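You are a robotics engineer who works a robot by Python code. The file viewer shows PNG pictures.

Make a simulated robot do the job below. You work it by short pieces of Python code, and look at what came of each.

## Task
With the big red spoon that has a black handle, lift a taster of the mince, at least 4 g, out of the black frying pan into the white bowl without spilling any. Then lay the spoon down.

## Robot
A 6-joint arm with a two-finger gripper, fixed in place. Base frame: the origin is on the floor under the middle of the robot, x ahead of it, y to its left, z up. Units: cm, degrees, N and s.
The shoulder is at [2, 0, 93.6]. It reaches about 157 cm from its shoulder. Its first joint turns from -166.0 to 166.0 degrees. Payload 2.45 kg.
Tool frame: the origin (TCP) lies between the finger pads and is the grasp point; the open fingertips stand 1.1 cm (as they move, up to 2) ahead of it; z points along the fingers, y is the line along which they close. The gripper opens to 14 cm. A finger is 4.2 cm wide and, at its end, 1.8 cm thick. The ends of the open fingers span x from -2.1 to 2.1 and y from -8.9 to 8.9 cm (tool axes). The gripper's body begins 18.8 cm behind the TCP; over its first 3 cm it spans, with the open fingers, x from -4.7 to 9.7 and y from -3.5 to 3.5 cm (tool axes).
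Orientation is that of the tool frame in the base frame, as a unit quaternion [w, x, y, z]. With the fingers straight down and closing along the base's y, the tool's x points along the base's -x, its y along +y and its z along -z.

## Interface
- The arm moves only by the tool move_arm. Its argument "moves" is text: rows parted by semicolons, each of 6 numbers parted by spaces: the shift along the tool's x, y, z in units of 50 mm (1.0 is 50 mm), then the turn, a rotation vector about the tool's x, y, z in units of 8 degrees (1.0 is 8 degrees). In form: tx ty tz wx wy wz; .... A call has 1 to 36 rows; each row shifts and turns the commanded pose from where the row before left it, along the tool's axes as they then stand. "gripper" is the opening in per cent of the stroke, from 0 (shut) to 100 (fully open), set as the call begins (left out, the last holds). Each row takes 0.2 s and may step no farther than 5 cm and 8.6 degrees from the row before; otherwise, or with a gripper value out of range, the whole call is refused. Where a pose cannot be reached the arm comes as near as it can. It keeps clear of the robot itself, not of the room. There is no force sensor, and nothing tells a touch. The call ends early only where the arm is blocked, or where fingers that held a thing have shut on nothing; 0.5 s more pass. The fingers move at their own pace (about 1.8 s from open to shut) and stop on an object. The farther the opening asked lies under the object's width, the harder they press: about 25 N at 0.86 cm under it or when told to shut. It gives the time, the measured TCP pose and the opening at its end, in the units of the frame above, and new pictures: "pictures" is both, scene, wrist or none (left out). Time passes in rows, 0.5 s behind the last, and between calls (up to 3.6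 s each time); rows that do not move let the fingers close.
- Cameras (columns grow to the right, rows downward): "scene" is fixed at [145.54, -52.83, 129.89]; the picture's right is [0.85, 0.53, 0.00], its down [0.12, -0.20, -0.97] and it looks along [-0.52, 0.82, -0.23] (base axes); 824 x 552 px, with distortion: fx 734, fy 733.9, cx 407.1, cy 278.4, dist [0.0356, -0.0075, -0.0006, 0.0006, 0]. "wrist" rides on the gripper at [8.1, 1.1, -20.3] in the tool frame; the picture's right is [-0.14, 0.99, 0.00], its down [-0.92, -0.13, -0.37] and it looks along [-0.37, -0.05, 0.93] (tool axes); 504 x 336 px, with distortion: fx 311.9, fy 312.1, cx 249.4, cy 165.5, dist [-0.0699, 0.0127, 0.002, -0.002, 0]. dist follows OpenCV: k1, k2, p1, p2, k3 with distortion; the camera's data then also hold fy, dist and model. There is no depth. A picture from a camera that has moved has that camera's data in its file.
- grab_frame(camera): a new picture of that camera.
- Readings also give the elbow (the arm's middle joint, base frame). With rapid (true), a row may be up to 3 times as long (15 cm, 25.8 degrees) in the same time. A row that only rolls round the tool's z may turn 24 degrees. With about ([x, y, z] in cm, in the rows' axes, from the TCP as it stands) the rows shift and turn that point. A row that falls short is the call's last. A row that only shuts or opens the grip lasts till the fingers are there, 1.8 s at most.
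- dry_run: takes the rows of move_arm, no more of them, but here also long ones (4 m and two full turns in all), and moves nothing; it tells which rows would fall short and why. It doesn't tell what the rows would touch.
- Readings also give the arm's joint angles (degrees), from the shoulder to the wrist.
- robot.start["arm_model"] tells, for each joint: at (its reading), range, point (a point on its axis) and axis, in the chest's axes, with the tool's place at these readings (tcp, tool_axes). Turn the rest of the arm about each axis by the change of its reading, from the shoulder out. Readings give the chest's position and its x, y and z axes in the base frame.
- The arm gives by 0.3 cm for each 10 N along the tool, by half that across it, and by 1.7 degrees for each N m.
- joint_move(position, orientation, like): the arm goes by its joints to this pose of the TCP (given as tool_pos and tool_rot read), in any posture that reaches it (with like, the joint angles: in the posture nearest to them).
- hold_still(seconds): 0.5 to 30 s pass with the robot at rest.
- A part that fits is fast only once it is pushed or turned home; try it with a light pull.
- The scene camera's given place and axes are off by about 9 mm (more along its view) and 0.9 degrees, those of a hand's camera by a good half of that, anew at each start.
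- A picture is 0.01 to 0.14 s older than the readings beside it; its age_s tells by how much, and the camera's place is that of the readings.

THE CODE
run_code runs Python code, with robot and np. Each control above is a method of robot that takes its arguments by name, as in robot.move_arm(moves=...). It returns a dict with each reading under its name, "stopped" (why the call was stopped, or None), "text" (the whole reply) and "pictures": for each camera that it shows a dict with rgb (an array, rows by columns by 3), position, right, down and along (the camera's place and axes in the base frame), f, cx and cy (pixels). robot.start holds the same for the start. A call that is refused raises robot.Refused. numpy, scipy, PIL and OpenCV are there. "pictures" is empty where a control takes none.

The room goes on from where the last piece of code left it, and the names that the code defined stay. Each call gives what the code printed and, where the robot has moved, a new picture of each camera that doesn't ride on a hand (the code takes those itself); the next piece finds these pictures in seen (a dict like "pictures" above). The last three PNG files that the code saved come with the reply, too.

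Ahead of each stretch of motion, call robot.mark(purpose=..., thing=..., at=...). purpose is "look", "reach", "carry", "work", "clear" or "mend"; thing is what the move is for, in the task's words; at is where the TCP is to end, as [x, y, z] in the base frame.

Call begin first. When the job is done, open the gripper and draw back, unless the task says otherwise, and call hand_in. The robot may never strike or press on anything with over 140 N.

Request:
begin()

```text
The code runs in /workdir/runs/start0.
time: 0.0
tool_pos: [69.56, 43.06, 122.65]
tool_rot: [0.0, 0.0, 1.0, 0.0]
grip_width: 14.01
joint angles: [-32.5, 16.9, 0.0, 82.8, 0.0, 80.2, 32.5]
elbow: [23.13, 13.23, 159.09]
chest position: [-0.05, 0.01, 93.58]
chest axes: [[1.0, 0.0, -0.0001], [0.0, 1.0, -0.0001], [0.0001, 0.0001, 1.0]]
at 0 s; pictures: scene
```

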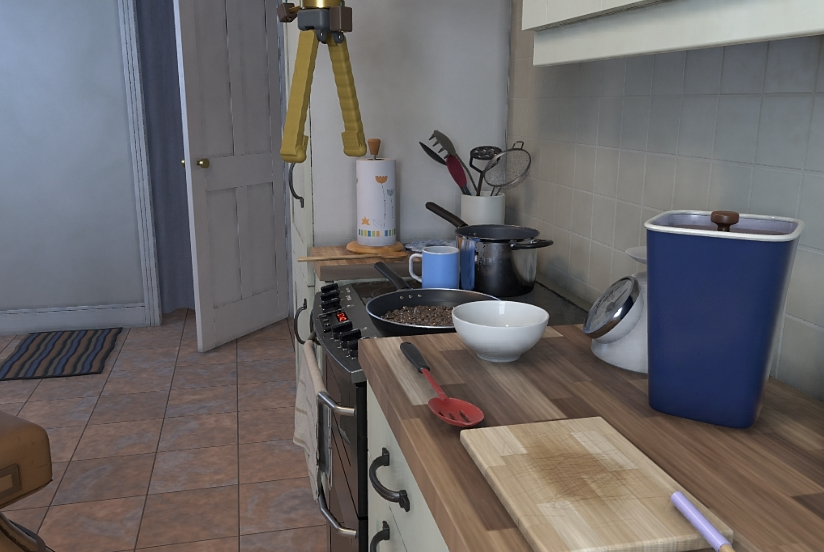

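```python
from PIL import Image
import cv2
print({k:v for k,v in robot.start.items() if k!='pictures'})
s=robot.grab_frame(camera='scene'); w=robot.grab_frame(camera='wrist')
print(s['text'],w['text'])
S0=s['pictures']['scene'];W0=w['pictures']['wrist']
for p in (S0,W0): print({k:v for k,v in p.items() if k!='rgb'})
Image.fromarray(S0['rgb']).crop((330,230,610,450)).resize((1400,1100),Image.LANCZOS).save('s0.png')
Image.fromarray(W0['rgb']).resize((1512,1008),Image.LANCZOS).save('w0.png')
```

```text
{'stopped': None, 'text': 'time: 0.0\ntool_pos: [69.56, 43.06, 122.65]\ntool_rot: [0.0, 0.0, 1.0, 0.0]\ngrip_width: 14.01\njoint angles: [-32.5, 16.9, 0.0, 82.8, 0.0, 80.2, 32.5]\nelbow: [23.13, 13.23, 159.09]\nchest position: [-0.05, 0.01, 93.58]\nchest axes: [[1.0, 0.0, -0.0001], [0.0, 1.0, -0.0001], [0.0001, 0.0001, 1.0]]', 'time': 0.0, 'tool_pos': [69.56, 43.06, 122.65], 'tool_rot': [0.0, 0.0, 1.0, 0.0], 'grip_width': 14.01, 'joint angles': [-32.5, 16.9, 0.0, 82.8, 0.0, 80.2, 32.5], 'elbow': [23.13, 13.23, 159.09], 'chest position': [-0.05, 0.01, 93.58], 'chest axes': [[1.0, 0.0, -0.0001], [0.0, 1.0, -0.0001], [0.0001, 0.0001, 1.0]], 'arm_model': {'at': [-32.5, 16.94, 0.0, 82.82, -0.03, 80.2, 32.49], 'range': [[-164.0, 164.0], [-84.0, 118.0], [0.0, 0.0], [2.0, 147.0], [-164.0, 164.0], [-115.0, 115.0], [-172.0, 172.0]], 'point': [[1.99, -0.01, -21.69], [1.99, -0.01, 0.03], [7.15, 3.28, 20.12], [23.07, 13.42, 65.59], [38.39, 23.18, 67.35], [69.48, 42.98, 61.01], [69.49, 42.98, 54.01]], 'axis': [[0.0001, 0.0001, -1.0], [-0.5373, 0.8434, 0.0], [0.0, 0.0, 0.0], [-0.5373, 0.8434, 0.0], [0.8312, 0.5295, -0.1694], [-0.5373, 0.8434, -0.0004], [0.0009, 0.0001, -1.0]], 'slides': [False, False, False, False, False, False, False], 'tcp': [69.51, 42.98, 29.01], 'tool_axes': [[-1.0, -0.0002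, -0.0009], [-0.0002, 1.0, 0.0001], [0.0009, 0.0001, -1.0]]}}
taken taken
{'position': array([145.54, -52.83, 129.89]), 'right': array([0.8459, 0.5333, 0.    ]), 'down': array([ 0.1238, -0.1964, -0.9727]), 'along': array([-0.5187,  0.8228, -0.2322]), 'f': 734.0, 'cx': 407.1, 'cy': 278.4, 'fy': 733.9, 'dist': array([ 0.0356, -0.0075, -0.0006,  0.0006,  0.    ]), 'model': 'radial', 'age_s': 0.104}
{'position': array([ 61.56,  44.2 , 142.89]), 'right': array([0.1378, 0.9904, 0.0026]), 'down': array([ 0.9206, -0.129 ,  0.3686]), 'along': array([ 0.3654, -0.0485, -0.9296]), 'f': 311.9, 'cx': 249.4, 'cy': 165.5, 'fy': 312.1, 'dist': array([-0.0699,  0.0127,  0.002 , -0.002 ,  0.    ]), 'model': 'radial', 'age_s': 0.038}
at 0 s; pictures: s0.png, w0.png
```

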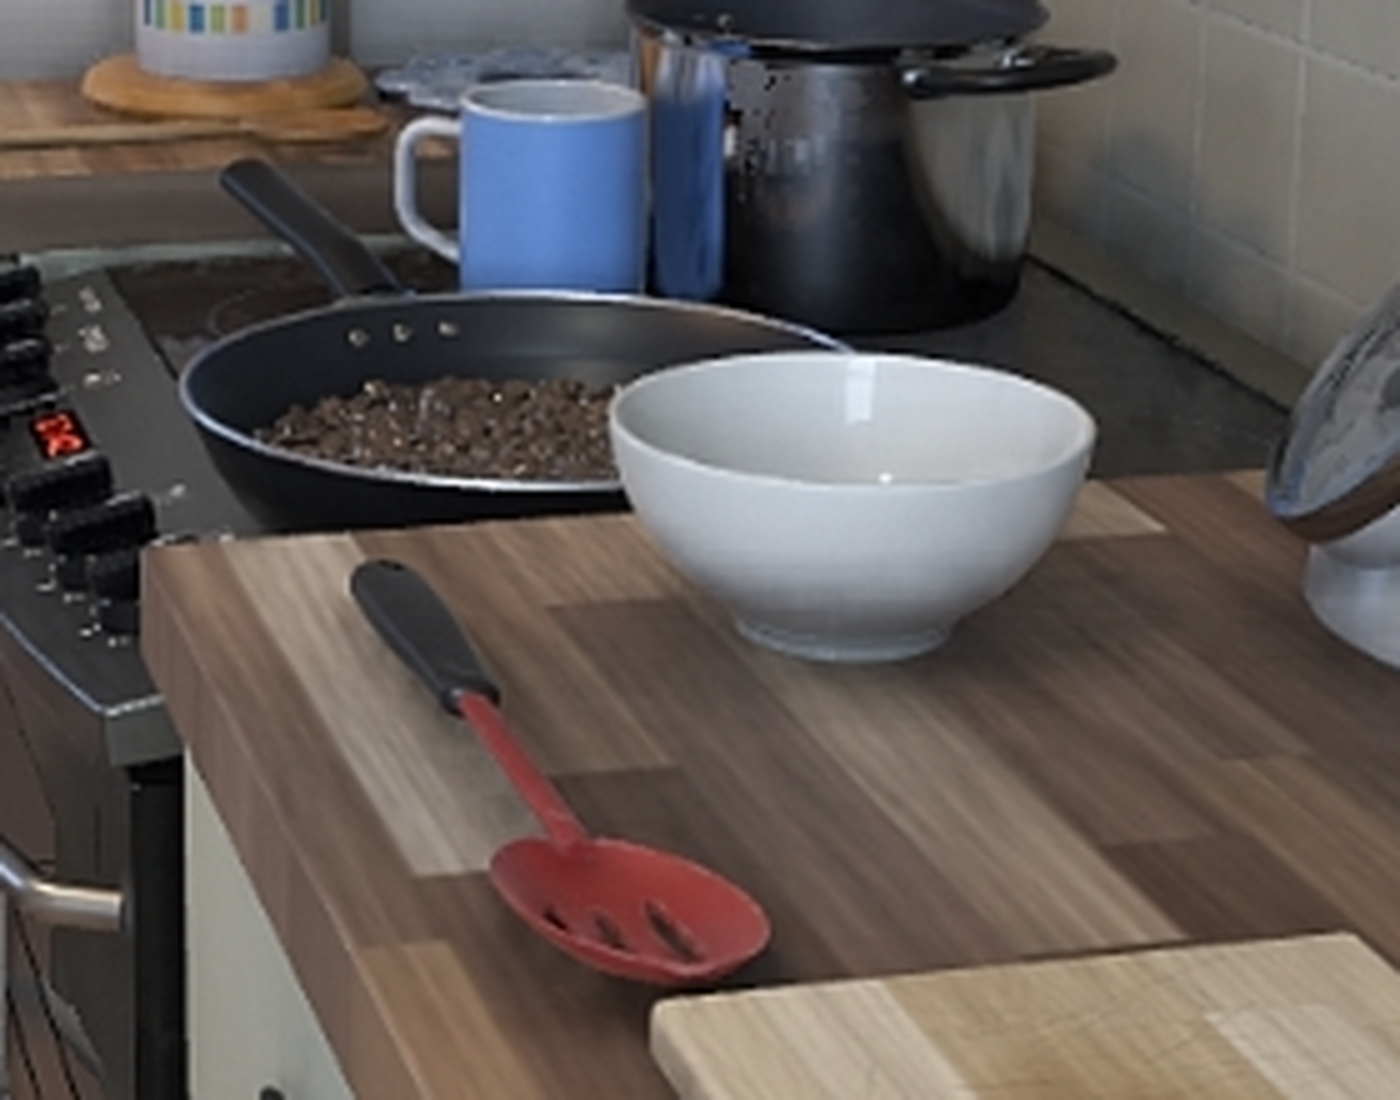

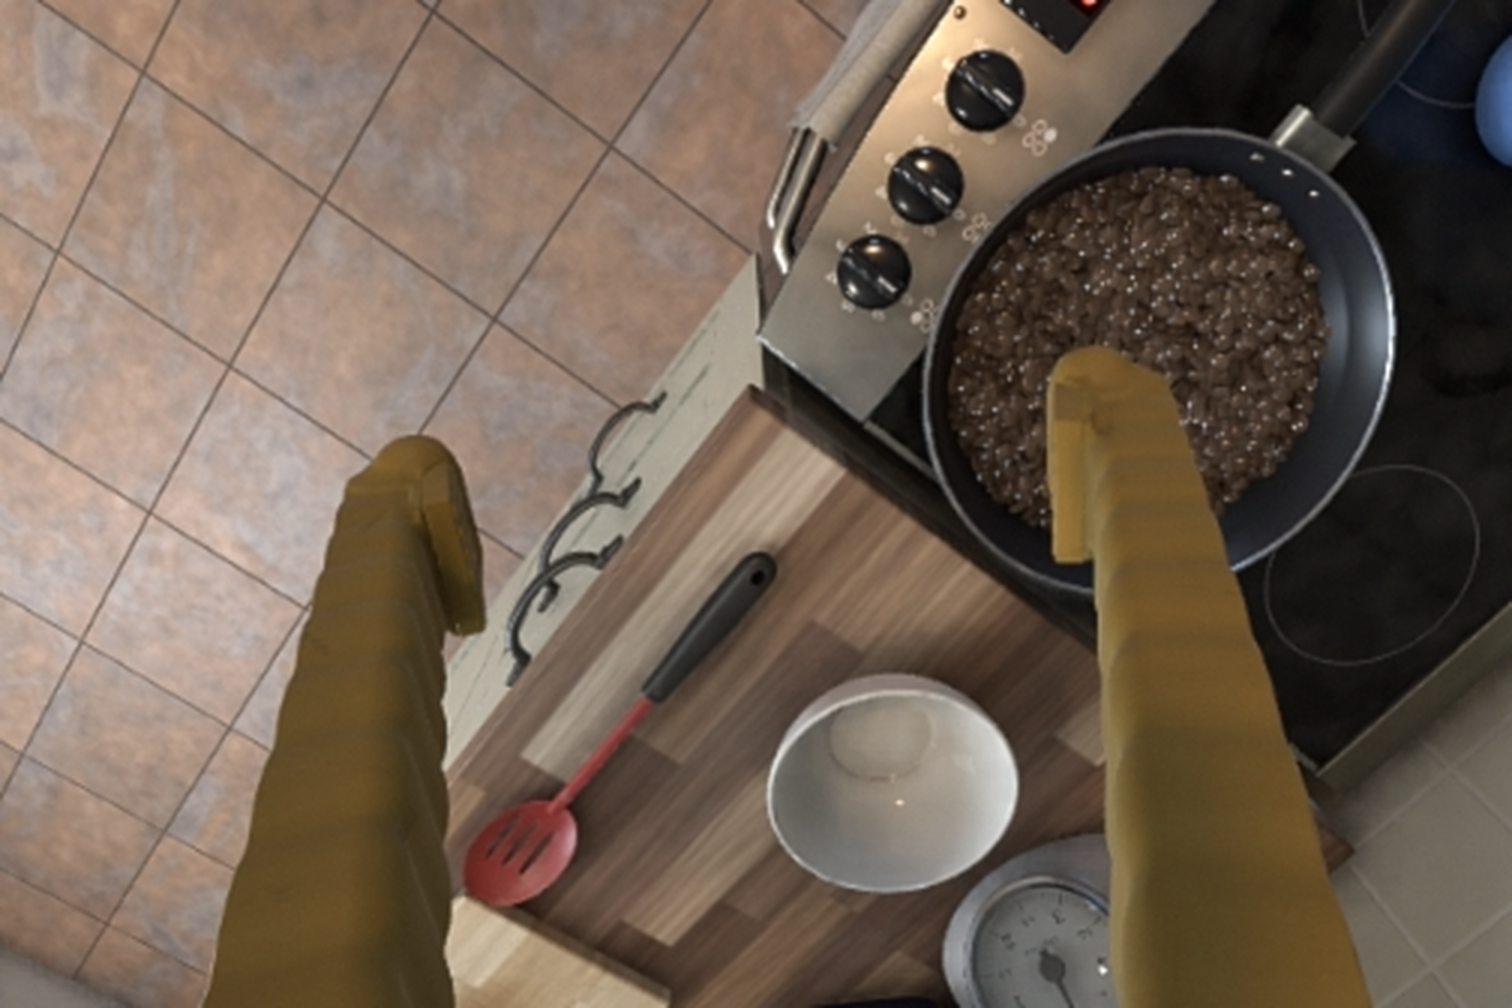

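```python
from scipy.spatial.transform import Rotation as Rot
from scipy.optimize import least_squares
def KD(p):
    return np.array([[p['f'],0,p['cx']],[0,p['fy'],p['cy']],[0,0,1.]]),np.array(p['dist'],float)
def Rc(p): return np.array([p['right'],p['down'],p['along']],float).T
def ray(p,uv):
    K,D=KD(p); n=cv2.undistortPoints(np.array([[uv]],float),K,D)[0,0]
    d=Rc(p)@np.array([n[0],n[1],1]); return np.array(p['position'],float),d/np.linalg.norm(d)
def proj(p,X):
    K,D=KD(p); X=np.atleast_2d(np.array(X,float)); c=(X-p['position'])@Rc(p)
    return cv2.projectPoints(c,np.zeros(3),np.zeros(3),K,D)[0][:,0]
def onz(p,uv,z):
    o,d=ray(p,uv); return o+d*(z-o[2])/d[2]
def tri(*obs):
    A=np.zeros((3,3));b=np.zeros(3);rs=[ray(p,uv) for p,uv in obs]
    for o,d in rs:
        M=np.eye(3)-np.outer(d,d);A+=M;b+=M@o
    X=np.linalg.solve(A,b)
    return X.round(2),[round(float(np.linalg.norm(np.cross(X-o,d))),2) for o,d in rs]
def crop(p,box,sc,name,grid=10,pts=None):
    im=Image.fromarray(p['rgb']).crop(box); im=np.array(im.resize((im.width*sc,im.height*sc),Image.BICUBIC))
    if grid:
        for x in range((box[0]//grid+1)*grid,box[2],grid):
            X=int((x-box[0]+.5)*sc); cv2.line(im,(X,0),(X,8),(255,255,0),1); cv2.putText(im,str(x),(X-12,20),0,.4,(255,255,0),1)
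            for y in range((box[1]//grid+1)*grid,box[3],grid):
                cv2.circle(im,(X,int((y-box[1]+.5)*sc)),1,(0,255,255),-1)
        for y in range((box[1]//grid+1)*grid,box[3],grid):
            Y=int((y-box[1]+.5)*sc); cv2.putText(im,str(y),(2,Y+4),0,.4,(255,255,0),1)
    if pts is not None:
        for u,v in pts:
            if abs(u)<1e4 and abs(v)<1e4: cv2.circle(im,(int((u-box[0]+.5)*sc),int((v-box[1]+.5)*sc)),2,(0,255,0),-1)
    Image.fromarray(im).save(name)
crop(S0,(350,325,500,440),9,'a.png')
crop(W0,(140,120,290,310),6,'b.png')
crop(S0,(400,110,560,240),6,'c.png')
sc=lambda x,y:(330+x/5-.5,230+y/5-.5); wc=lambda x,y:(x/3-.5,y/3-.5)
print('counter corner',tri((S0,sc(150,548)),(W0,wc(752,385))))
print('handle end',tri((S0,sc(374,562)),(W0,wc(768,555))))
print('junction',tri((S0,sc(474,697)),(W0,wc(648,697))))
print('neck',tri((S0,sc(575,843)),(W0,wc(558,805))))
print('tip',tri((S0,sc(710,970)),(W0,wc(482,902))))
print('rivet',tri((S0,sc(402,332)),(W0,wc(1287,172))))
print('rivet',tri((S0,sc(358,337)),(W0,wc(1257,157))))
print('rivet',tri((S0,sc(447,327)),(W0,wc(1313,194))))
print('stove corner',tri((S0,sc(108,712)),(W0,wc(760,338))))
```

```text
counter corner (array([75.37, 42.78, 91.03]), [0.33, 0.33])
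handle end (array([85.12, 42.15, 92.5 ]), [0.01, 0.01])
junction (array([94.05, 33.35, 92.42]), [0.1, 0.1])
neck (array([101.72,  25.75,  92.32]), [0.06, 0.06])
tip (array([109.01,  18.89,  93.09]), [0.25, 0.25])
rivet (array([67.07, 72.97, 90.8 ]), [0.14, 0.14])
rivet (array([66.07, 71.2 , 90.84]), [0.17, 0.17])
rivet (array([68.39, 74.45, 90.88]), [0.15, 0.15])
stove corner (array([73.7 , 43.22, 84.77]), [0.12, 0.12])
at 0 s; pictures: a.png, b.png, c.png
```

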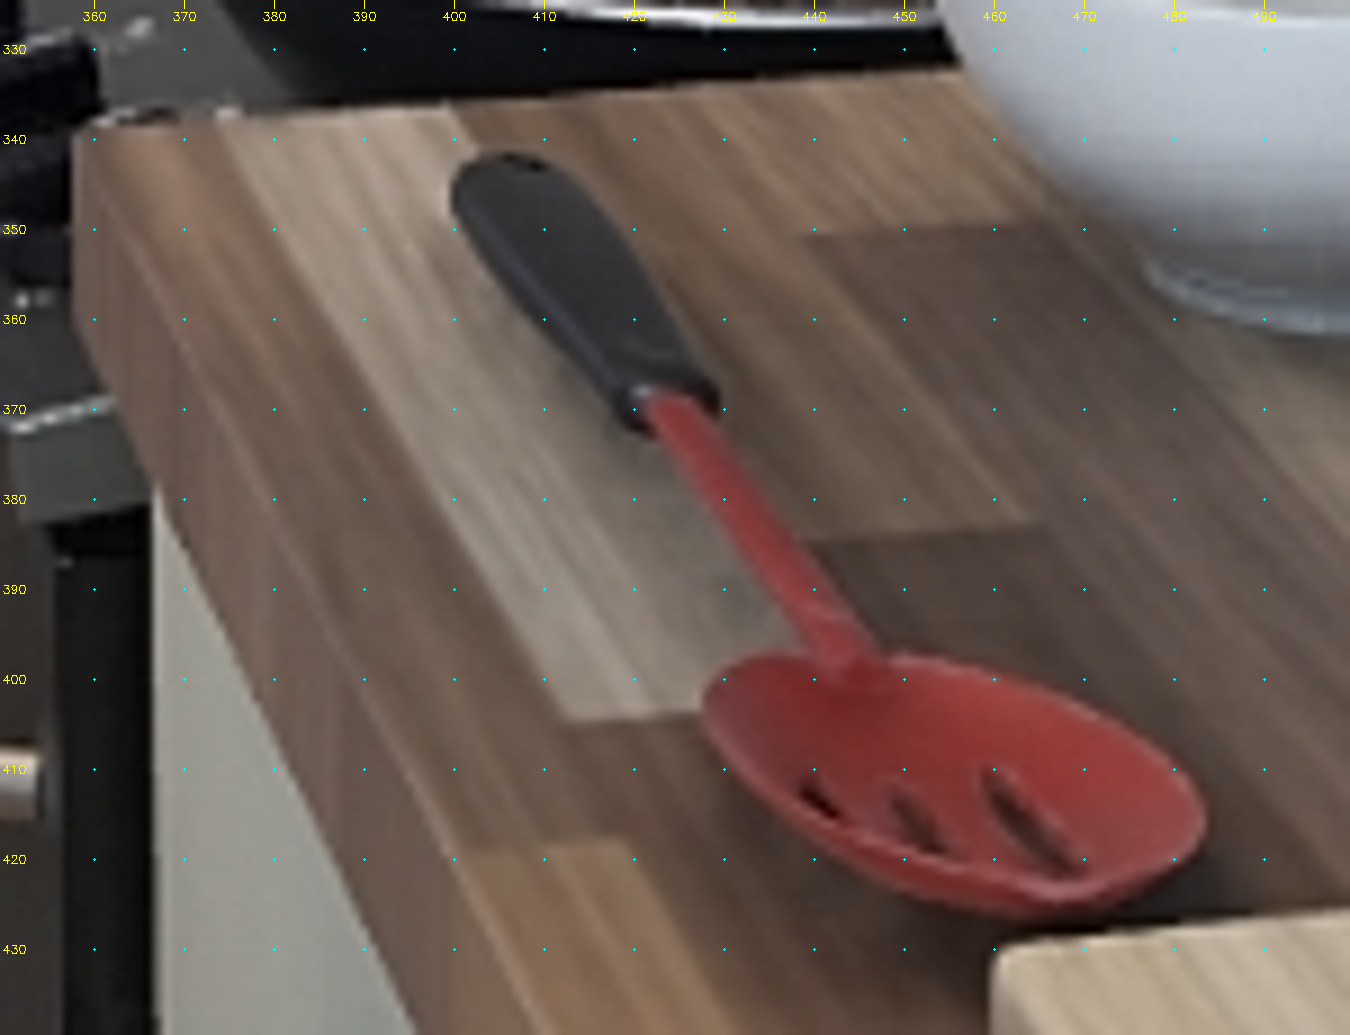

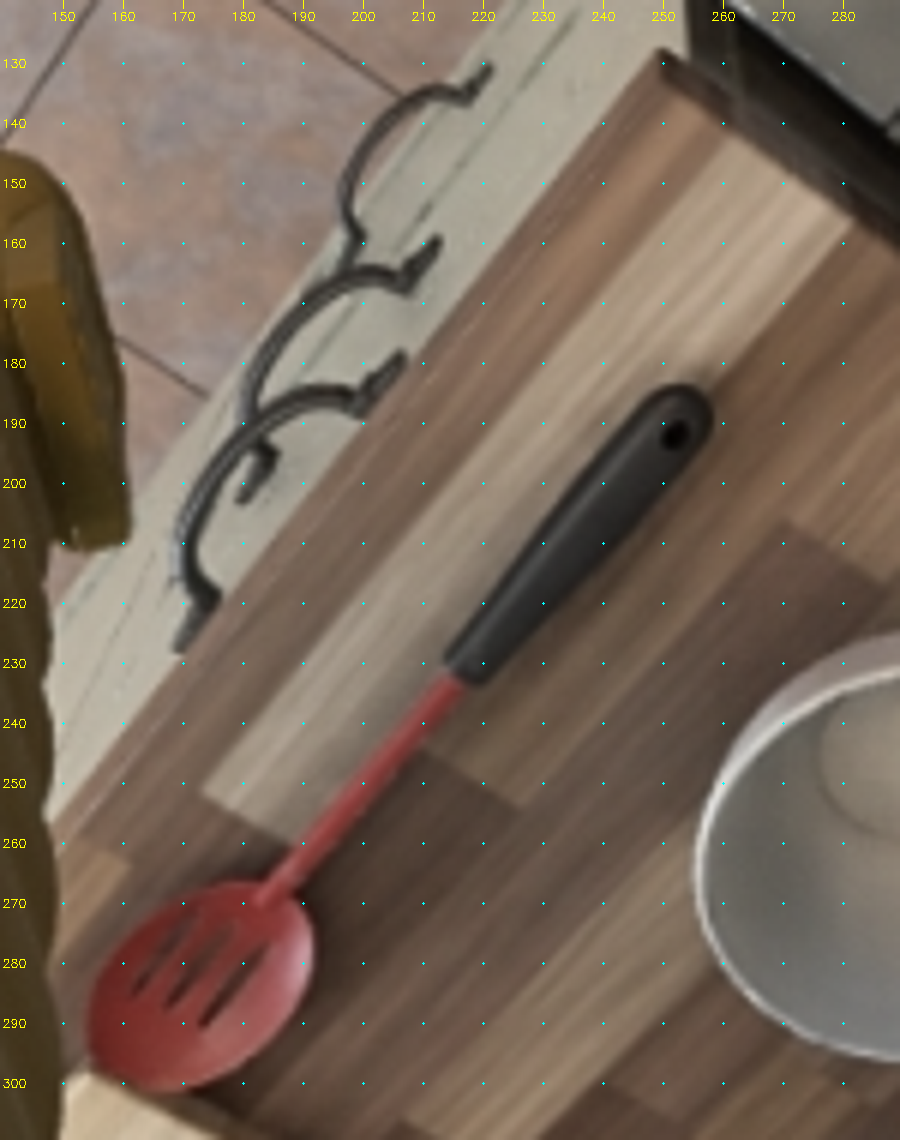

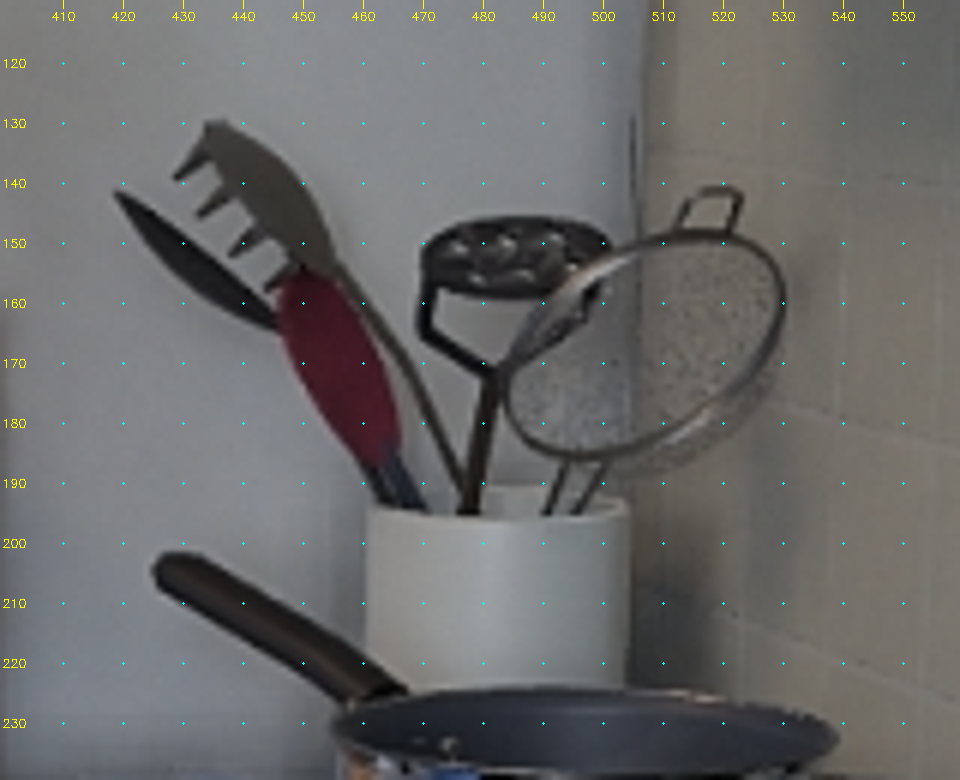

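```python
sa=lambda x,y:(350+x/9-.5,325+y/9-.5); wb=lambda x,y:(140+x/6-.5,120+y/6-.5)
cp=[(sa(566,722),wb(200,791)),(sa(1043,520),wb(523,808)),(sa(800,236),wb(786,519)),(sa(620,838),wb(133,863)),(sa(215,122),wb(730,132)),(sa(452,103),wb(857,220))]
for a,b in cp: print(tri((S0,a),(W0,b)))
print('hole',tri((S0,sa(520,163)),(W0,wb(676,433))))
print('slots',tri((S0,sa(985,768)),(W0,wb(262,946))),tri((S0,sa(893,782)),(W0,wb(228,928))),tri((S0,sa(1085,875)),(W0,wb(201,1026))))
crop(S0,(355,250,565,370),7,'a.png')
crop(W0,(295,20,480,215),6,'b.png')
crop(W0,(240,210,360,310),9,'c.png')
```

```text
(array([98.08, 23.73, 91.31]), [0.02, 0.02])
(array([100.26,  34.38,  91.33]), [0.07, 0.07])
(array([90.35, 44.26, 91.4 ]), [0.09, 0.09])
(array([100.79,  20.73,  91.26]), [0.05, 0.05])
(array([77.69, 44.13, 91.32]), [0.01, 0.01])
(array([80.85, 47.48, 91.33]), [0.03, 0.03])
hole (array([86.24, 41.36, 92.82]), [0.05, 0.05])
slots (array([104.5 ,  24.54,  91.76]), [0.08, 0.08]) (array([103.59,  23.52,  91.71]), [0.06, 0.06]) (array([107.57,  21.67,  91.97]), [0.08, 0.08])
at 0 s; pictures: a.png, b.png, c.png
```

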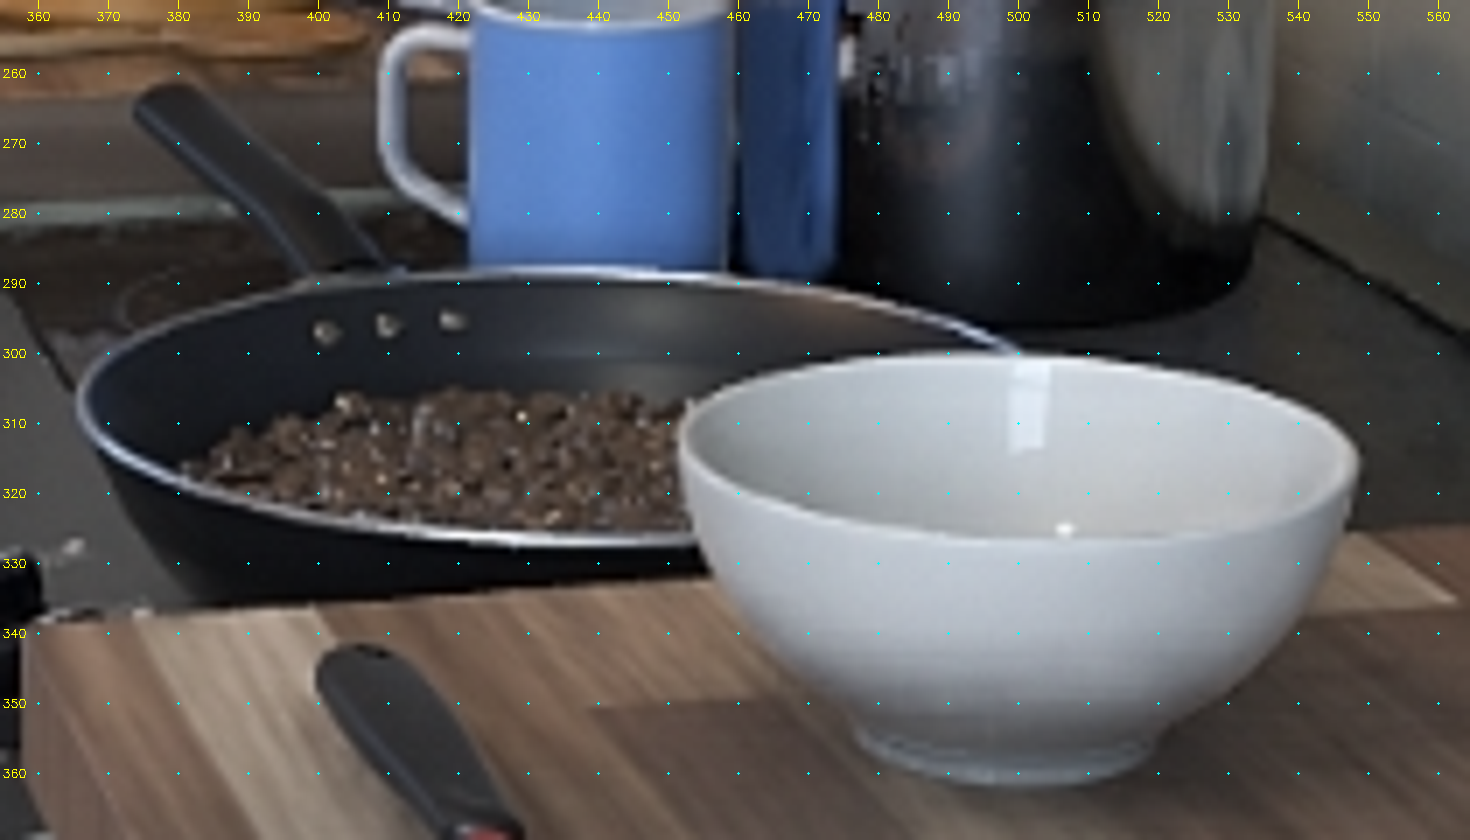

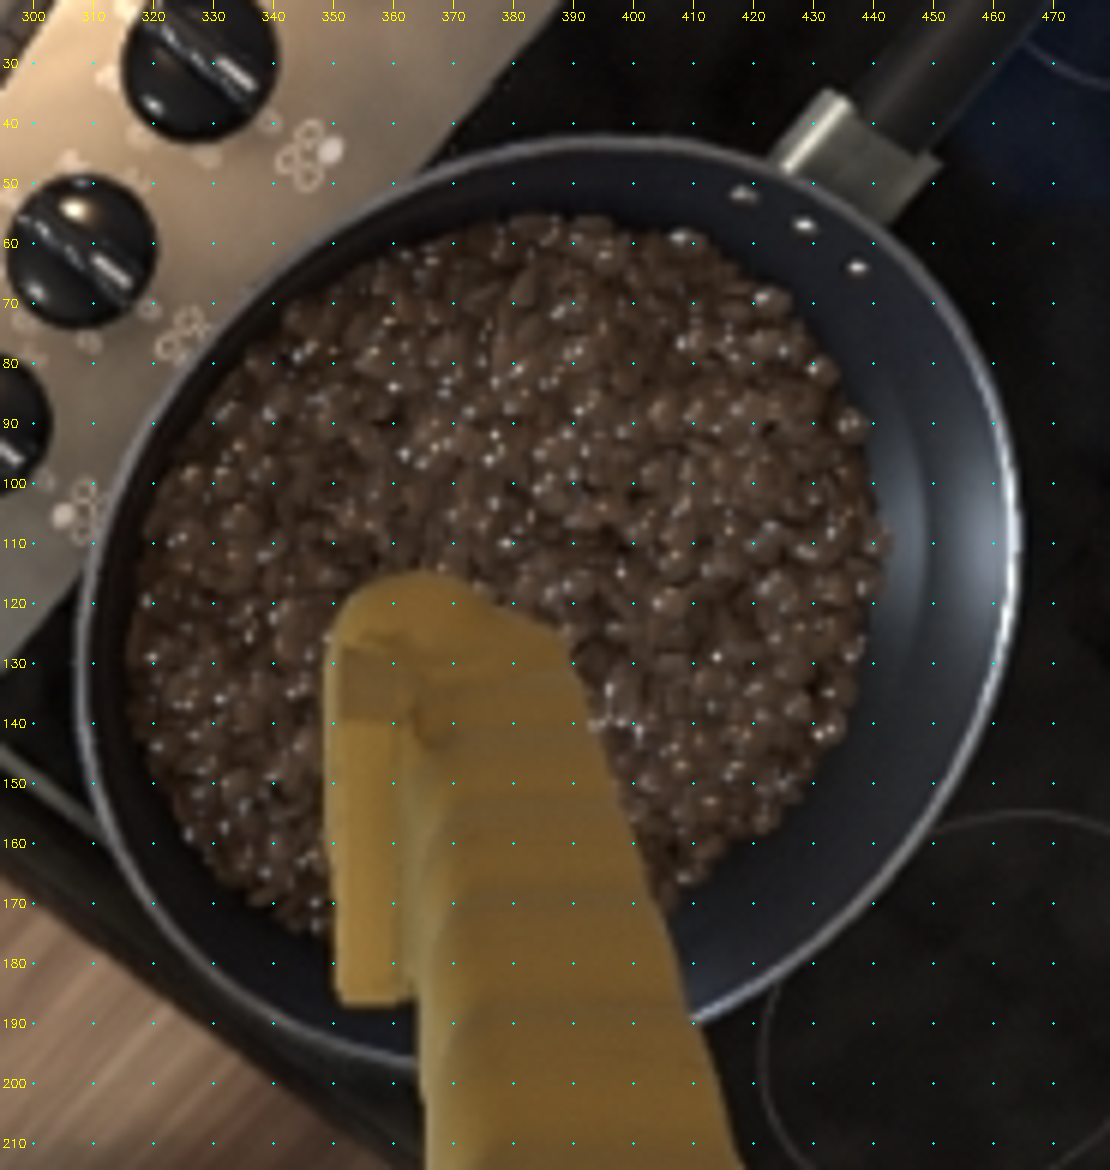

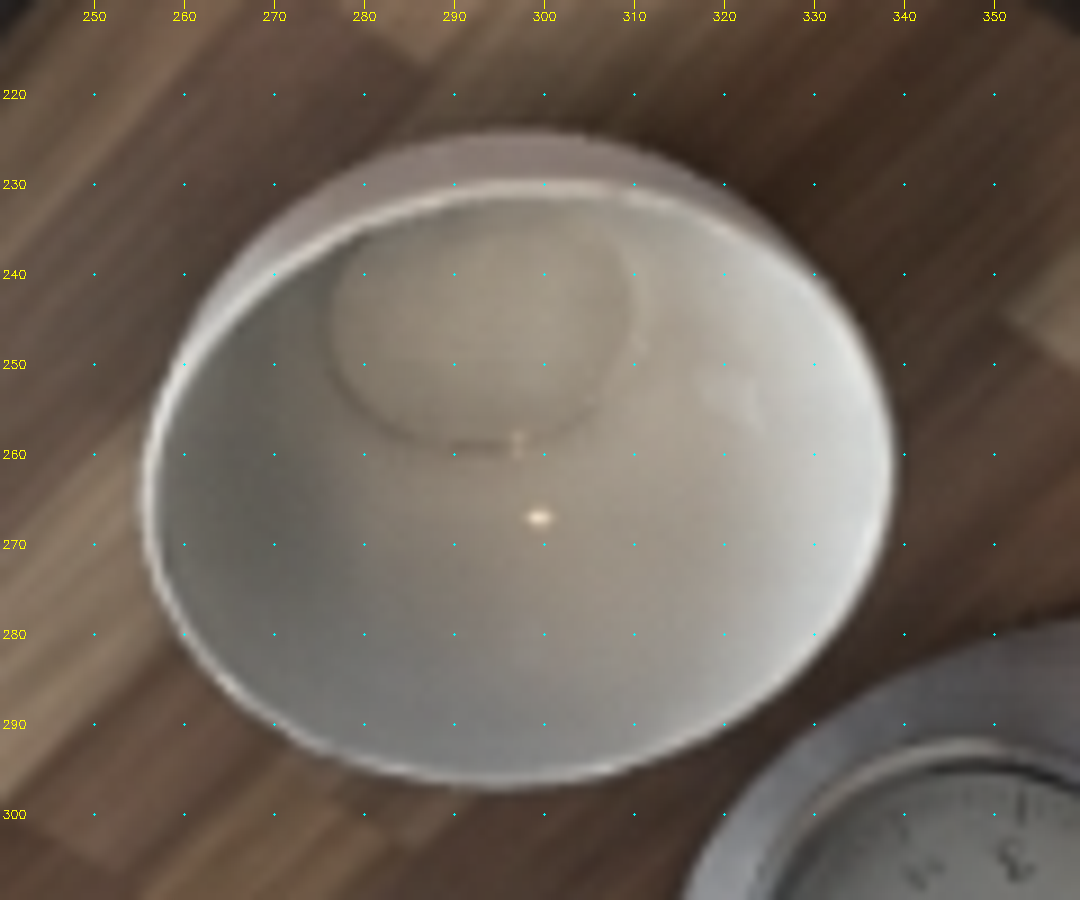

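```python
def cv_(box,sc_,pts): return [(box[0]+x/sc_-.5,box[1]+y/sc_-.5) for x,y in pts]
def fitcirc(obs,x0):
    def f(x):
        r=[]
        for p,pts in obs:
            t=np.linspace(0,2*np.pi,1500)
            c=proj(p,np.c_[x[0]+x[3]*np.cos(t),x[1]+x[3]*np.sin(t),np.full_like(t,x[2])])
            for uv in pts:
                i=np.argmin(((c[:-1]-uv)**2).sum(1)); tg=c[i+1]-c[i]; tg/=np.linalg.norm(tg); e=np.array(uv)-c[i]
                r.append(tg[0]*e[1]-tg[1]*e[0])
        return r
    r=least_squares(f,x0,diff_step=1e-4); return r.x.round(2),np.std(r.fun).round(2)
panS=cv_((355,250),7,[(82,400),(105,365),(180,321),(300,287),(450,273),(600,271),(750,282),(880,306),(1000,345),(100,442),(180,484),(300,516),(450,536),(600,541),(680,540)])
panW=cv_((295,20),6,[(620,142),(480,163),(330,238),(200,365),(110,520),(80,680),(110,840),(220,985),(380,1058),(740,1003),(880,890),(980,720),(1016,540),(985,360),(880,222),(750,157)])
bowlS=cv_((355,250),7,[(685,440),(720,398),(820,368),(980,354),(1130,362),(1270,395),(1350,460),(1300,508),(1180,535),(1030,541),(880,528),(750,495)])
bowlW=cv_((240,210),9,[(540,187),(400,212),(270,282),(180,380),(148,490),(185,630),(320,745),(500,783),(680,745),(830,630),(888,470),(835,310),(700,213)])
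print('pan',fitcirc([(S0,panS),(W0,panW)],[76,64,92,13]))
print('bowl',fitcirc([(S0,bowlS),(W0,bowlW)],[97,48,98,8]))
minS=cv_((355,250),7,[(190,465),(235,435),(290,415),(350,397),(450,392),(540,393),(620,395),(690,402)])
minW=cv_((295,20),6,[(560,215),(680,232),(780,290),(865,420),(888,540),(850,720),(770,835),(680,900),(320,935),(200,850),(130,700),(150,520),(240,365),(380,262)])
print('mince',fitcirc([(S0,minS),(W0,minW)],[76,64,88,11]))
for z in (86,87,88,89):
    P=np.array([onz(W0,u,z) for u in minW])[:,:2]; c=np.linalg.lstsq(np.c_[2*P,np.ones(len(P))],(P**2).sum(1),rcond=None)[0]; print(z,c[:2],np.sqrt(c[2]+c[0]**2+c[1]**2))
print('hob corner', onz(W0,wc(862,424),85), proj(S0,onz(W0,wc(862,424),85)))
for z in (84,85,86): print(z,[proj(S0,onz(W0,wc(*u),z)).round(1) for u in [(862,424),(1110,135),(1215,5)]])
print(sc(105,272),sc(175,370))
print('mug',onz(S0,(440,250),97),onz(W0,wc(1478,100),90),'pot',onz(S0,(497,296),85),'board',onz(S0,(461,432),93),onz(S0,(600,417),93),'bin',onz(S0,(650,405),91.3),onz(S0,(750,428),91.3),'scale',onz(S0,(592,350),91.3))
```

```text
pan (array([77.86, 65.81, 91.88, 13.62]), np.float64(0.78))
bowl (array([99.18, 47.69, 98.22,  7.34]), np.float64(0.23))
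mince (array([77.78, 65.79, 88.85, 11.55]), np.float64(0.63))
86 [78.64837664 66.93133141] 12.163653125421298
87 [78.34800089 66.53176503] 11.949843086303344
88 [78.04762513 66.13219865] 11.736033047185845
89 [77.74724938 65.73263227] 11.522223008067483
hob corner [80.22372039 49.0859051  85.        ] [[401.95416083 367.54209937]]
84 [array([[403.8, 373.2]]), array([[381.2, 333.6]]), array([[372.8, 321.1]])]
85 [array([[402. , 367.5]]), array([[380. , 329.4]]), array([[371.7, 317.2]])]
86 [array([[400.1, 361.9]]), array([[378.7, 325.1]]), array([[370.6, 313.3]])]
(350.5, 283.9) (364.5, 303.5)
mug [63.45697988 91.57994696 97.        ] [64.58537716 84.28888235 90.        ] pot [ 73.1237173  102.35957498  85.        ] board [109.04460812  16.70262204  93.        ] [121.20331387  29.37810647  93.        ] bin [124.37613013  40.4093074   91.3       ] [136.35218337  39.84441654  91.3       ] scale [110.81087296  57.86261903  91.3       ]
at 0 s; pictures: none, as the robot has not moved
```

```python
def Rq(q): return Rot.from_quat([q[1],q[2],q[3],q[0]]).as_matrix()
P0=np.array(robot.start['tool_pos']);R0=Rq(robot.start['tool_rot'])
T=np.array([[x,y,z] for x in(-2.1,0,2.1) for y in(-7,7) for z in (1.1,)]+[[0,7,0],[0,-7,0]])
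crop(S0,(265,100,385,175),11,'a.png',pts=proj(S0,P0+T@R0.T))
crop(W0,(90,100,420,230),4,'b.png',pts=proj(W0,P0+T@R0.T))
def ortho(p,c,z,head,L,Wd,res=30):
    a=np.array([np.cos(np.radians(head)),np.sin(np.radians(head)),0]);s=np.array([-a[1],a[0],0])
    u,v=np.meshgrid(np.arange(L[0]*res,L[1]*res)/res,np.arange(Wd*res,-Wd*res,-1)/res)
    X=np.array([c[0],c[1],z])+u[...,None]*a+v[...,None]*s
    m=proj(p,X.reshape(-1,3)).reshape(*u.shape,2).astype(np.float32)
    im=cv2.remap(p['rgb'],m[...,0],m[...,1],cv2.INTER_CUBIC)
    for i in range(L[0],L[1]):
        cv2.putText(im,str(i),((i-L[0])*res-4,12),0,.4,(255,255,0),1)
        for j in range(-Wd,Wd+1): cv2.circle(im,((i-L[0])*res,(Wd-j)*res),2 if j==0 else 1,(0,255,255),-1)
    return im
Image.fromarray(np.vstack([ortho(W0,(85.1,42.2),92.4,-44.5,(-3,37),6,35),ortho(S0,(85.1,42.2),92.4,-44.5,(-3,37),6,35)])).save('c.png')
```

```text
at 0 s; pictures: a.png, b.png, c.png
```

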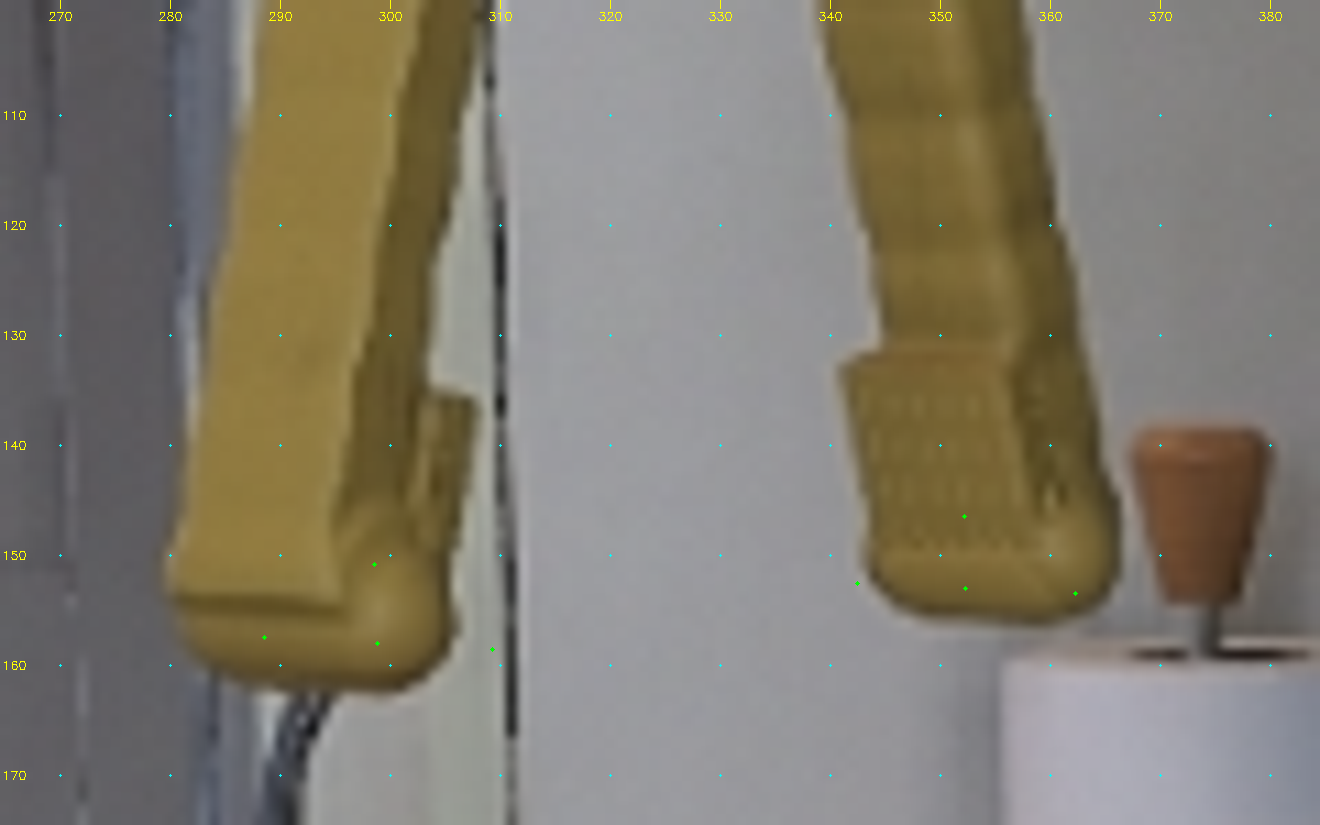

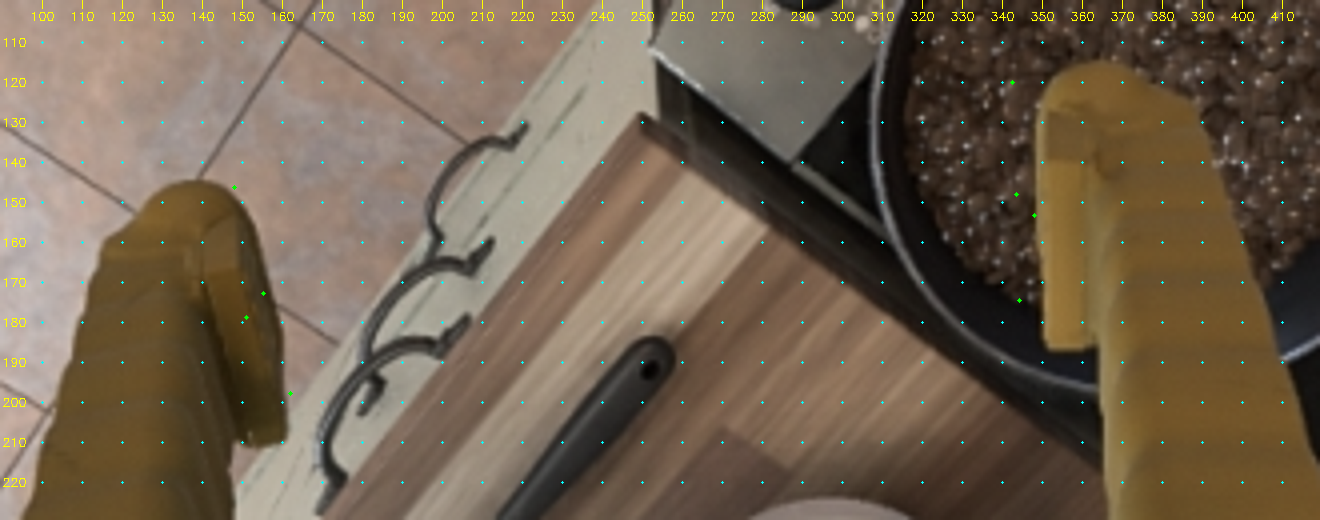

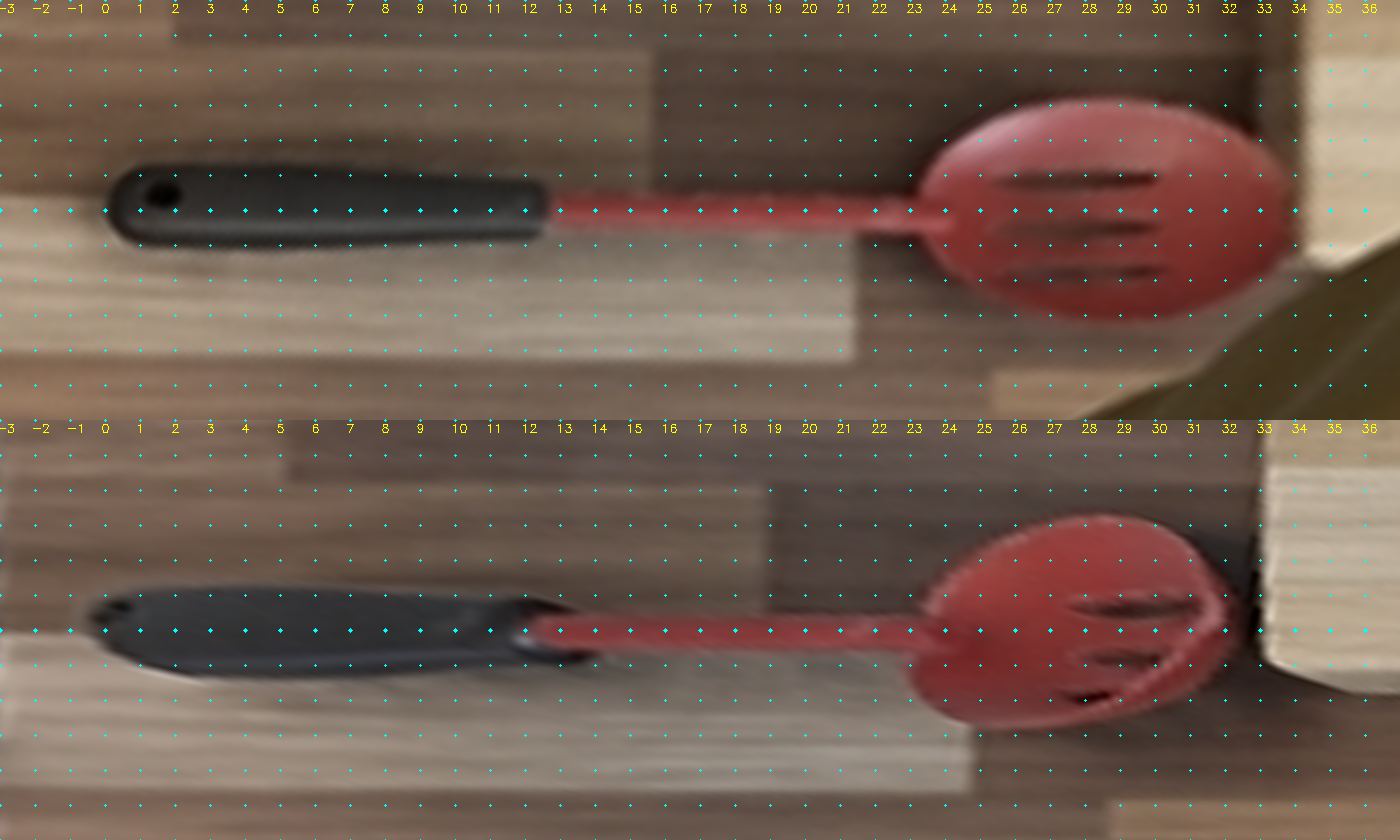

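```python
from scipy.spatial.transform import Slerp
from scipy.interpolate import PchipInterpolator
RD=np.diag([-1.,1,-1])
def RS(h,p=0,r=0): return Rot.from_euler('ZYX',[h,p,r],degrees=True).as_matrix()
def RT(h,p=0,r=0): return RS(h,p,r)@RD
cmd=[P0.copy(),R0.copy()]
def rows(poses,start=None):
    P,R=start or cmd; out=[]
    for P2,R2 in poses:
        t=R.T@(np.array(P2)-P)/5; w=np.degrees(Rot.from_matrix(R.T@R2).as_rotvec())/8
        out.append(' '.join('%.5f'%v for v in [*t,*w])); P,R=np.array(P2,float),R2
    return '; '.join(out)
LOG=[]
def go(poses,grip=None,pics='both'):
    kw={} if grip is None else {'gripper':grip}
    if pics: kw['pictures']=pics
    r=robot.move_arm(moves=rows(poses),**kw)
    cmd[0],cmd[1]=np.array(poses[-1][0],float),poses[-1][1]
    print(r['text']); print('stopped',r['stopped'],'err',(np.array(r['tool_pos'])-cmd[0]).round(2),np.degrees(Rot.from_matrix(Rq(r['tool_rot'])@cmd[1].T).as_rotvec()).round(2))
    LOG.append(r); return r
def ease(n):
    t=np.arange(1,n+1)/n; return t*t*(3-2*t)
def spl(keys,ts):
    keys=np.array(keys,float); ts=list(ts)
    f=PchipInterpolator([ts[0]-1]+ts+[ts[-1]+1],np.vstack([keys[0],keys,keys[-1]]))
    return f(np.arange(ts[0]+1,ts[-1]+1))
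def poses(K,off=(0,0,0)): return [(k[:3]-RS(*k[3:])@np.array(off,float),RT(*k[3:])) for k in np.array(K,float)]
H0=-44.5; a0=RS(H0)[:,0]; G=np.array([85.1,42.2,93.4])+6*a0; print(G)
tip=(27.7,0,-0.3); hd=(22.5,0,-1)
for h in (-20,0,20):
  for r_ in (100,):
    L=[(G,RT(H0))]+poses([[77,66,86.6,h,42,0],[87,66,87,h,38,0],[87,66,95,h,0,0]],tip)+poses([[99,47.7,102,h,0,0],[99,47.7,99,h,20,r_]],hd)
    try: print(h,robot.dry_run(moves=rows(L))['text'])
    except Exception as e: print(e)
```

```text
[89.37950269 37.99454441 93.4       ]
-20 every row is in reach
0 every row is in reach
20 every row is in reach
at 0 s; pictures: scene
```

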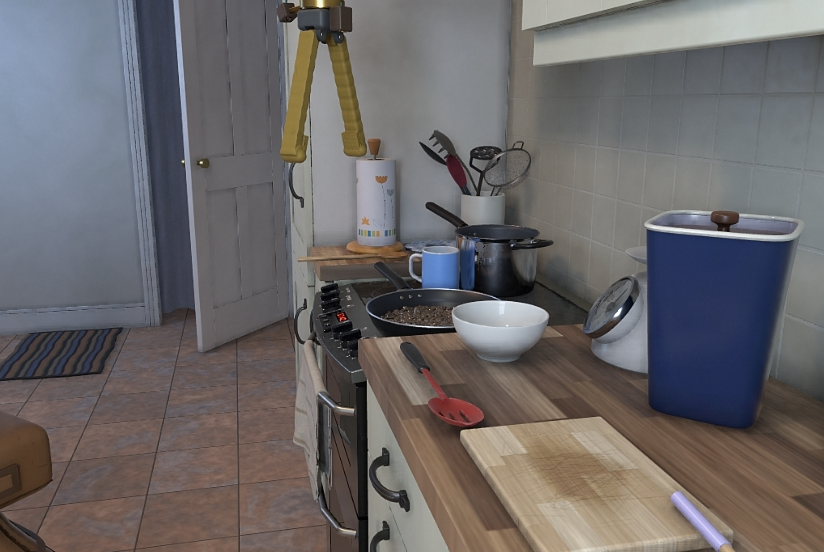

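```python
robot.mark(purpose='reach',thing='big red spoon with the black handle',at=[89.4,38.0,93.4])
K=spl([[*P0,0,0,0],[86,38.9,112,-38,0,0],[G[0],G[1],102,H0,0,0]],[0,7,12])
r=go(poses(K),grip=33)
S1=r['pictures']['scene'];W1=robot.grab_frame(camera='wrist')['pictures']['wrist']
crop(W1,(0,0,504,336),3,'a.png',grid=20)
crop(S1,(360,230,500,380),8,'b.png')
Image.fromarray(ortho(W1,(85.1,42.2),92.4,-44.5,(-3,37),6,35)).save('c.png')
```

```text
time: 2.9
tool_pos: [89.46, 37.99, 101.85]
tool_rot: [-0.002, 0.377, 0.926, 0.0]
grip_width: 4.63
joint angles: [-23.5, 33.2, 0.0, 78.3, 0.0, 68.7, 67.7]
elbow: [40.54, 17.11, 149.46]
joints allow a turn about the tool's z of: [100.0, -240.0]
chest position: [-0.05, 0.01, 93.58]
chest axes: [[1.0, 0.0, -0.0001], [0.0, 1.0, -0.0001], [0.0001, 0.0001, 1.0]]
stopped None err [ 0.08 -0.   -0.15] [0.09 0.21 0.19]
at 3 s; pictures: scene, a.png, b.png, c.png
```

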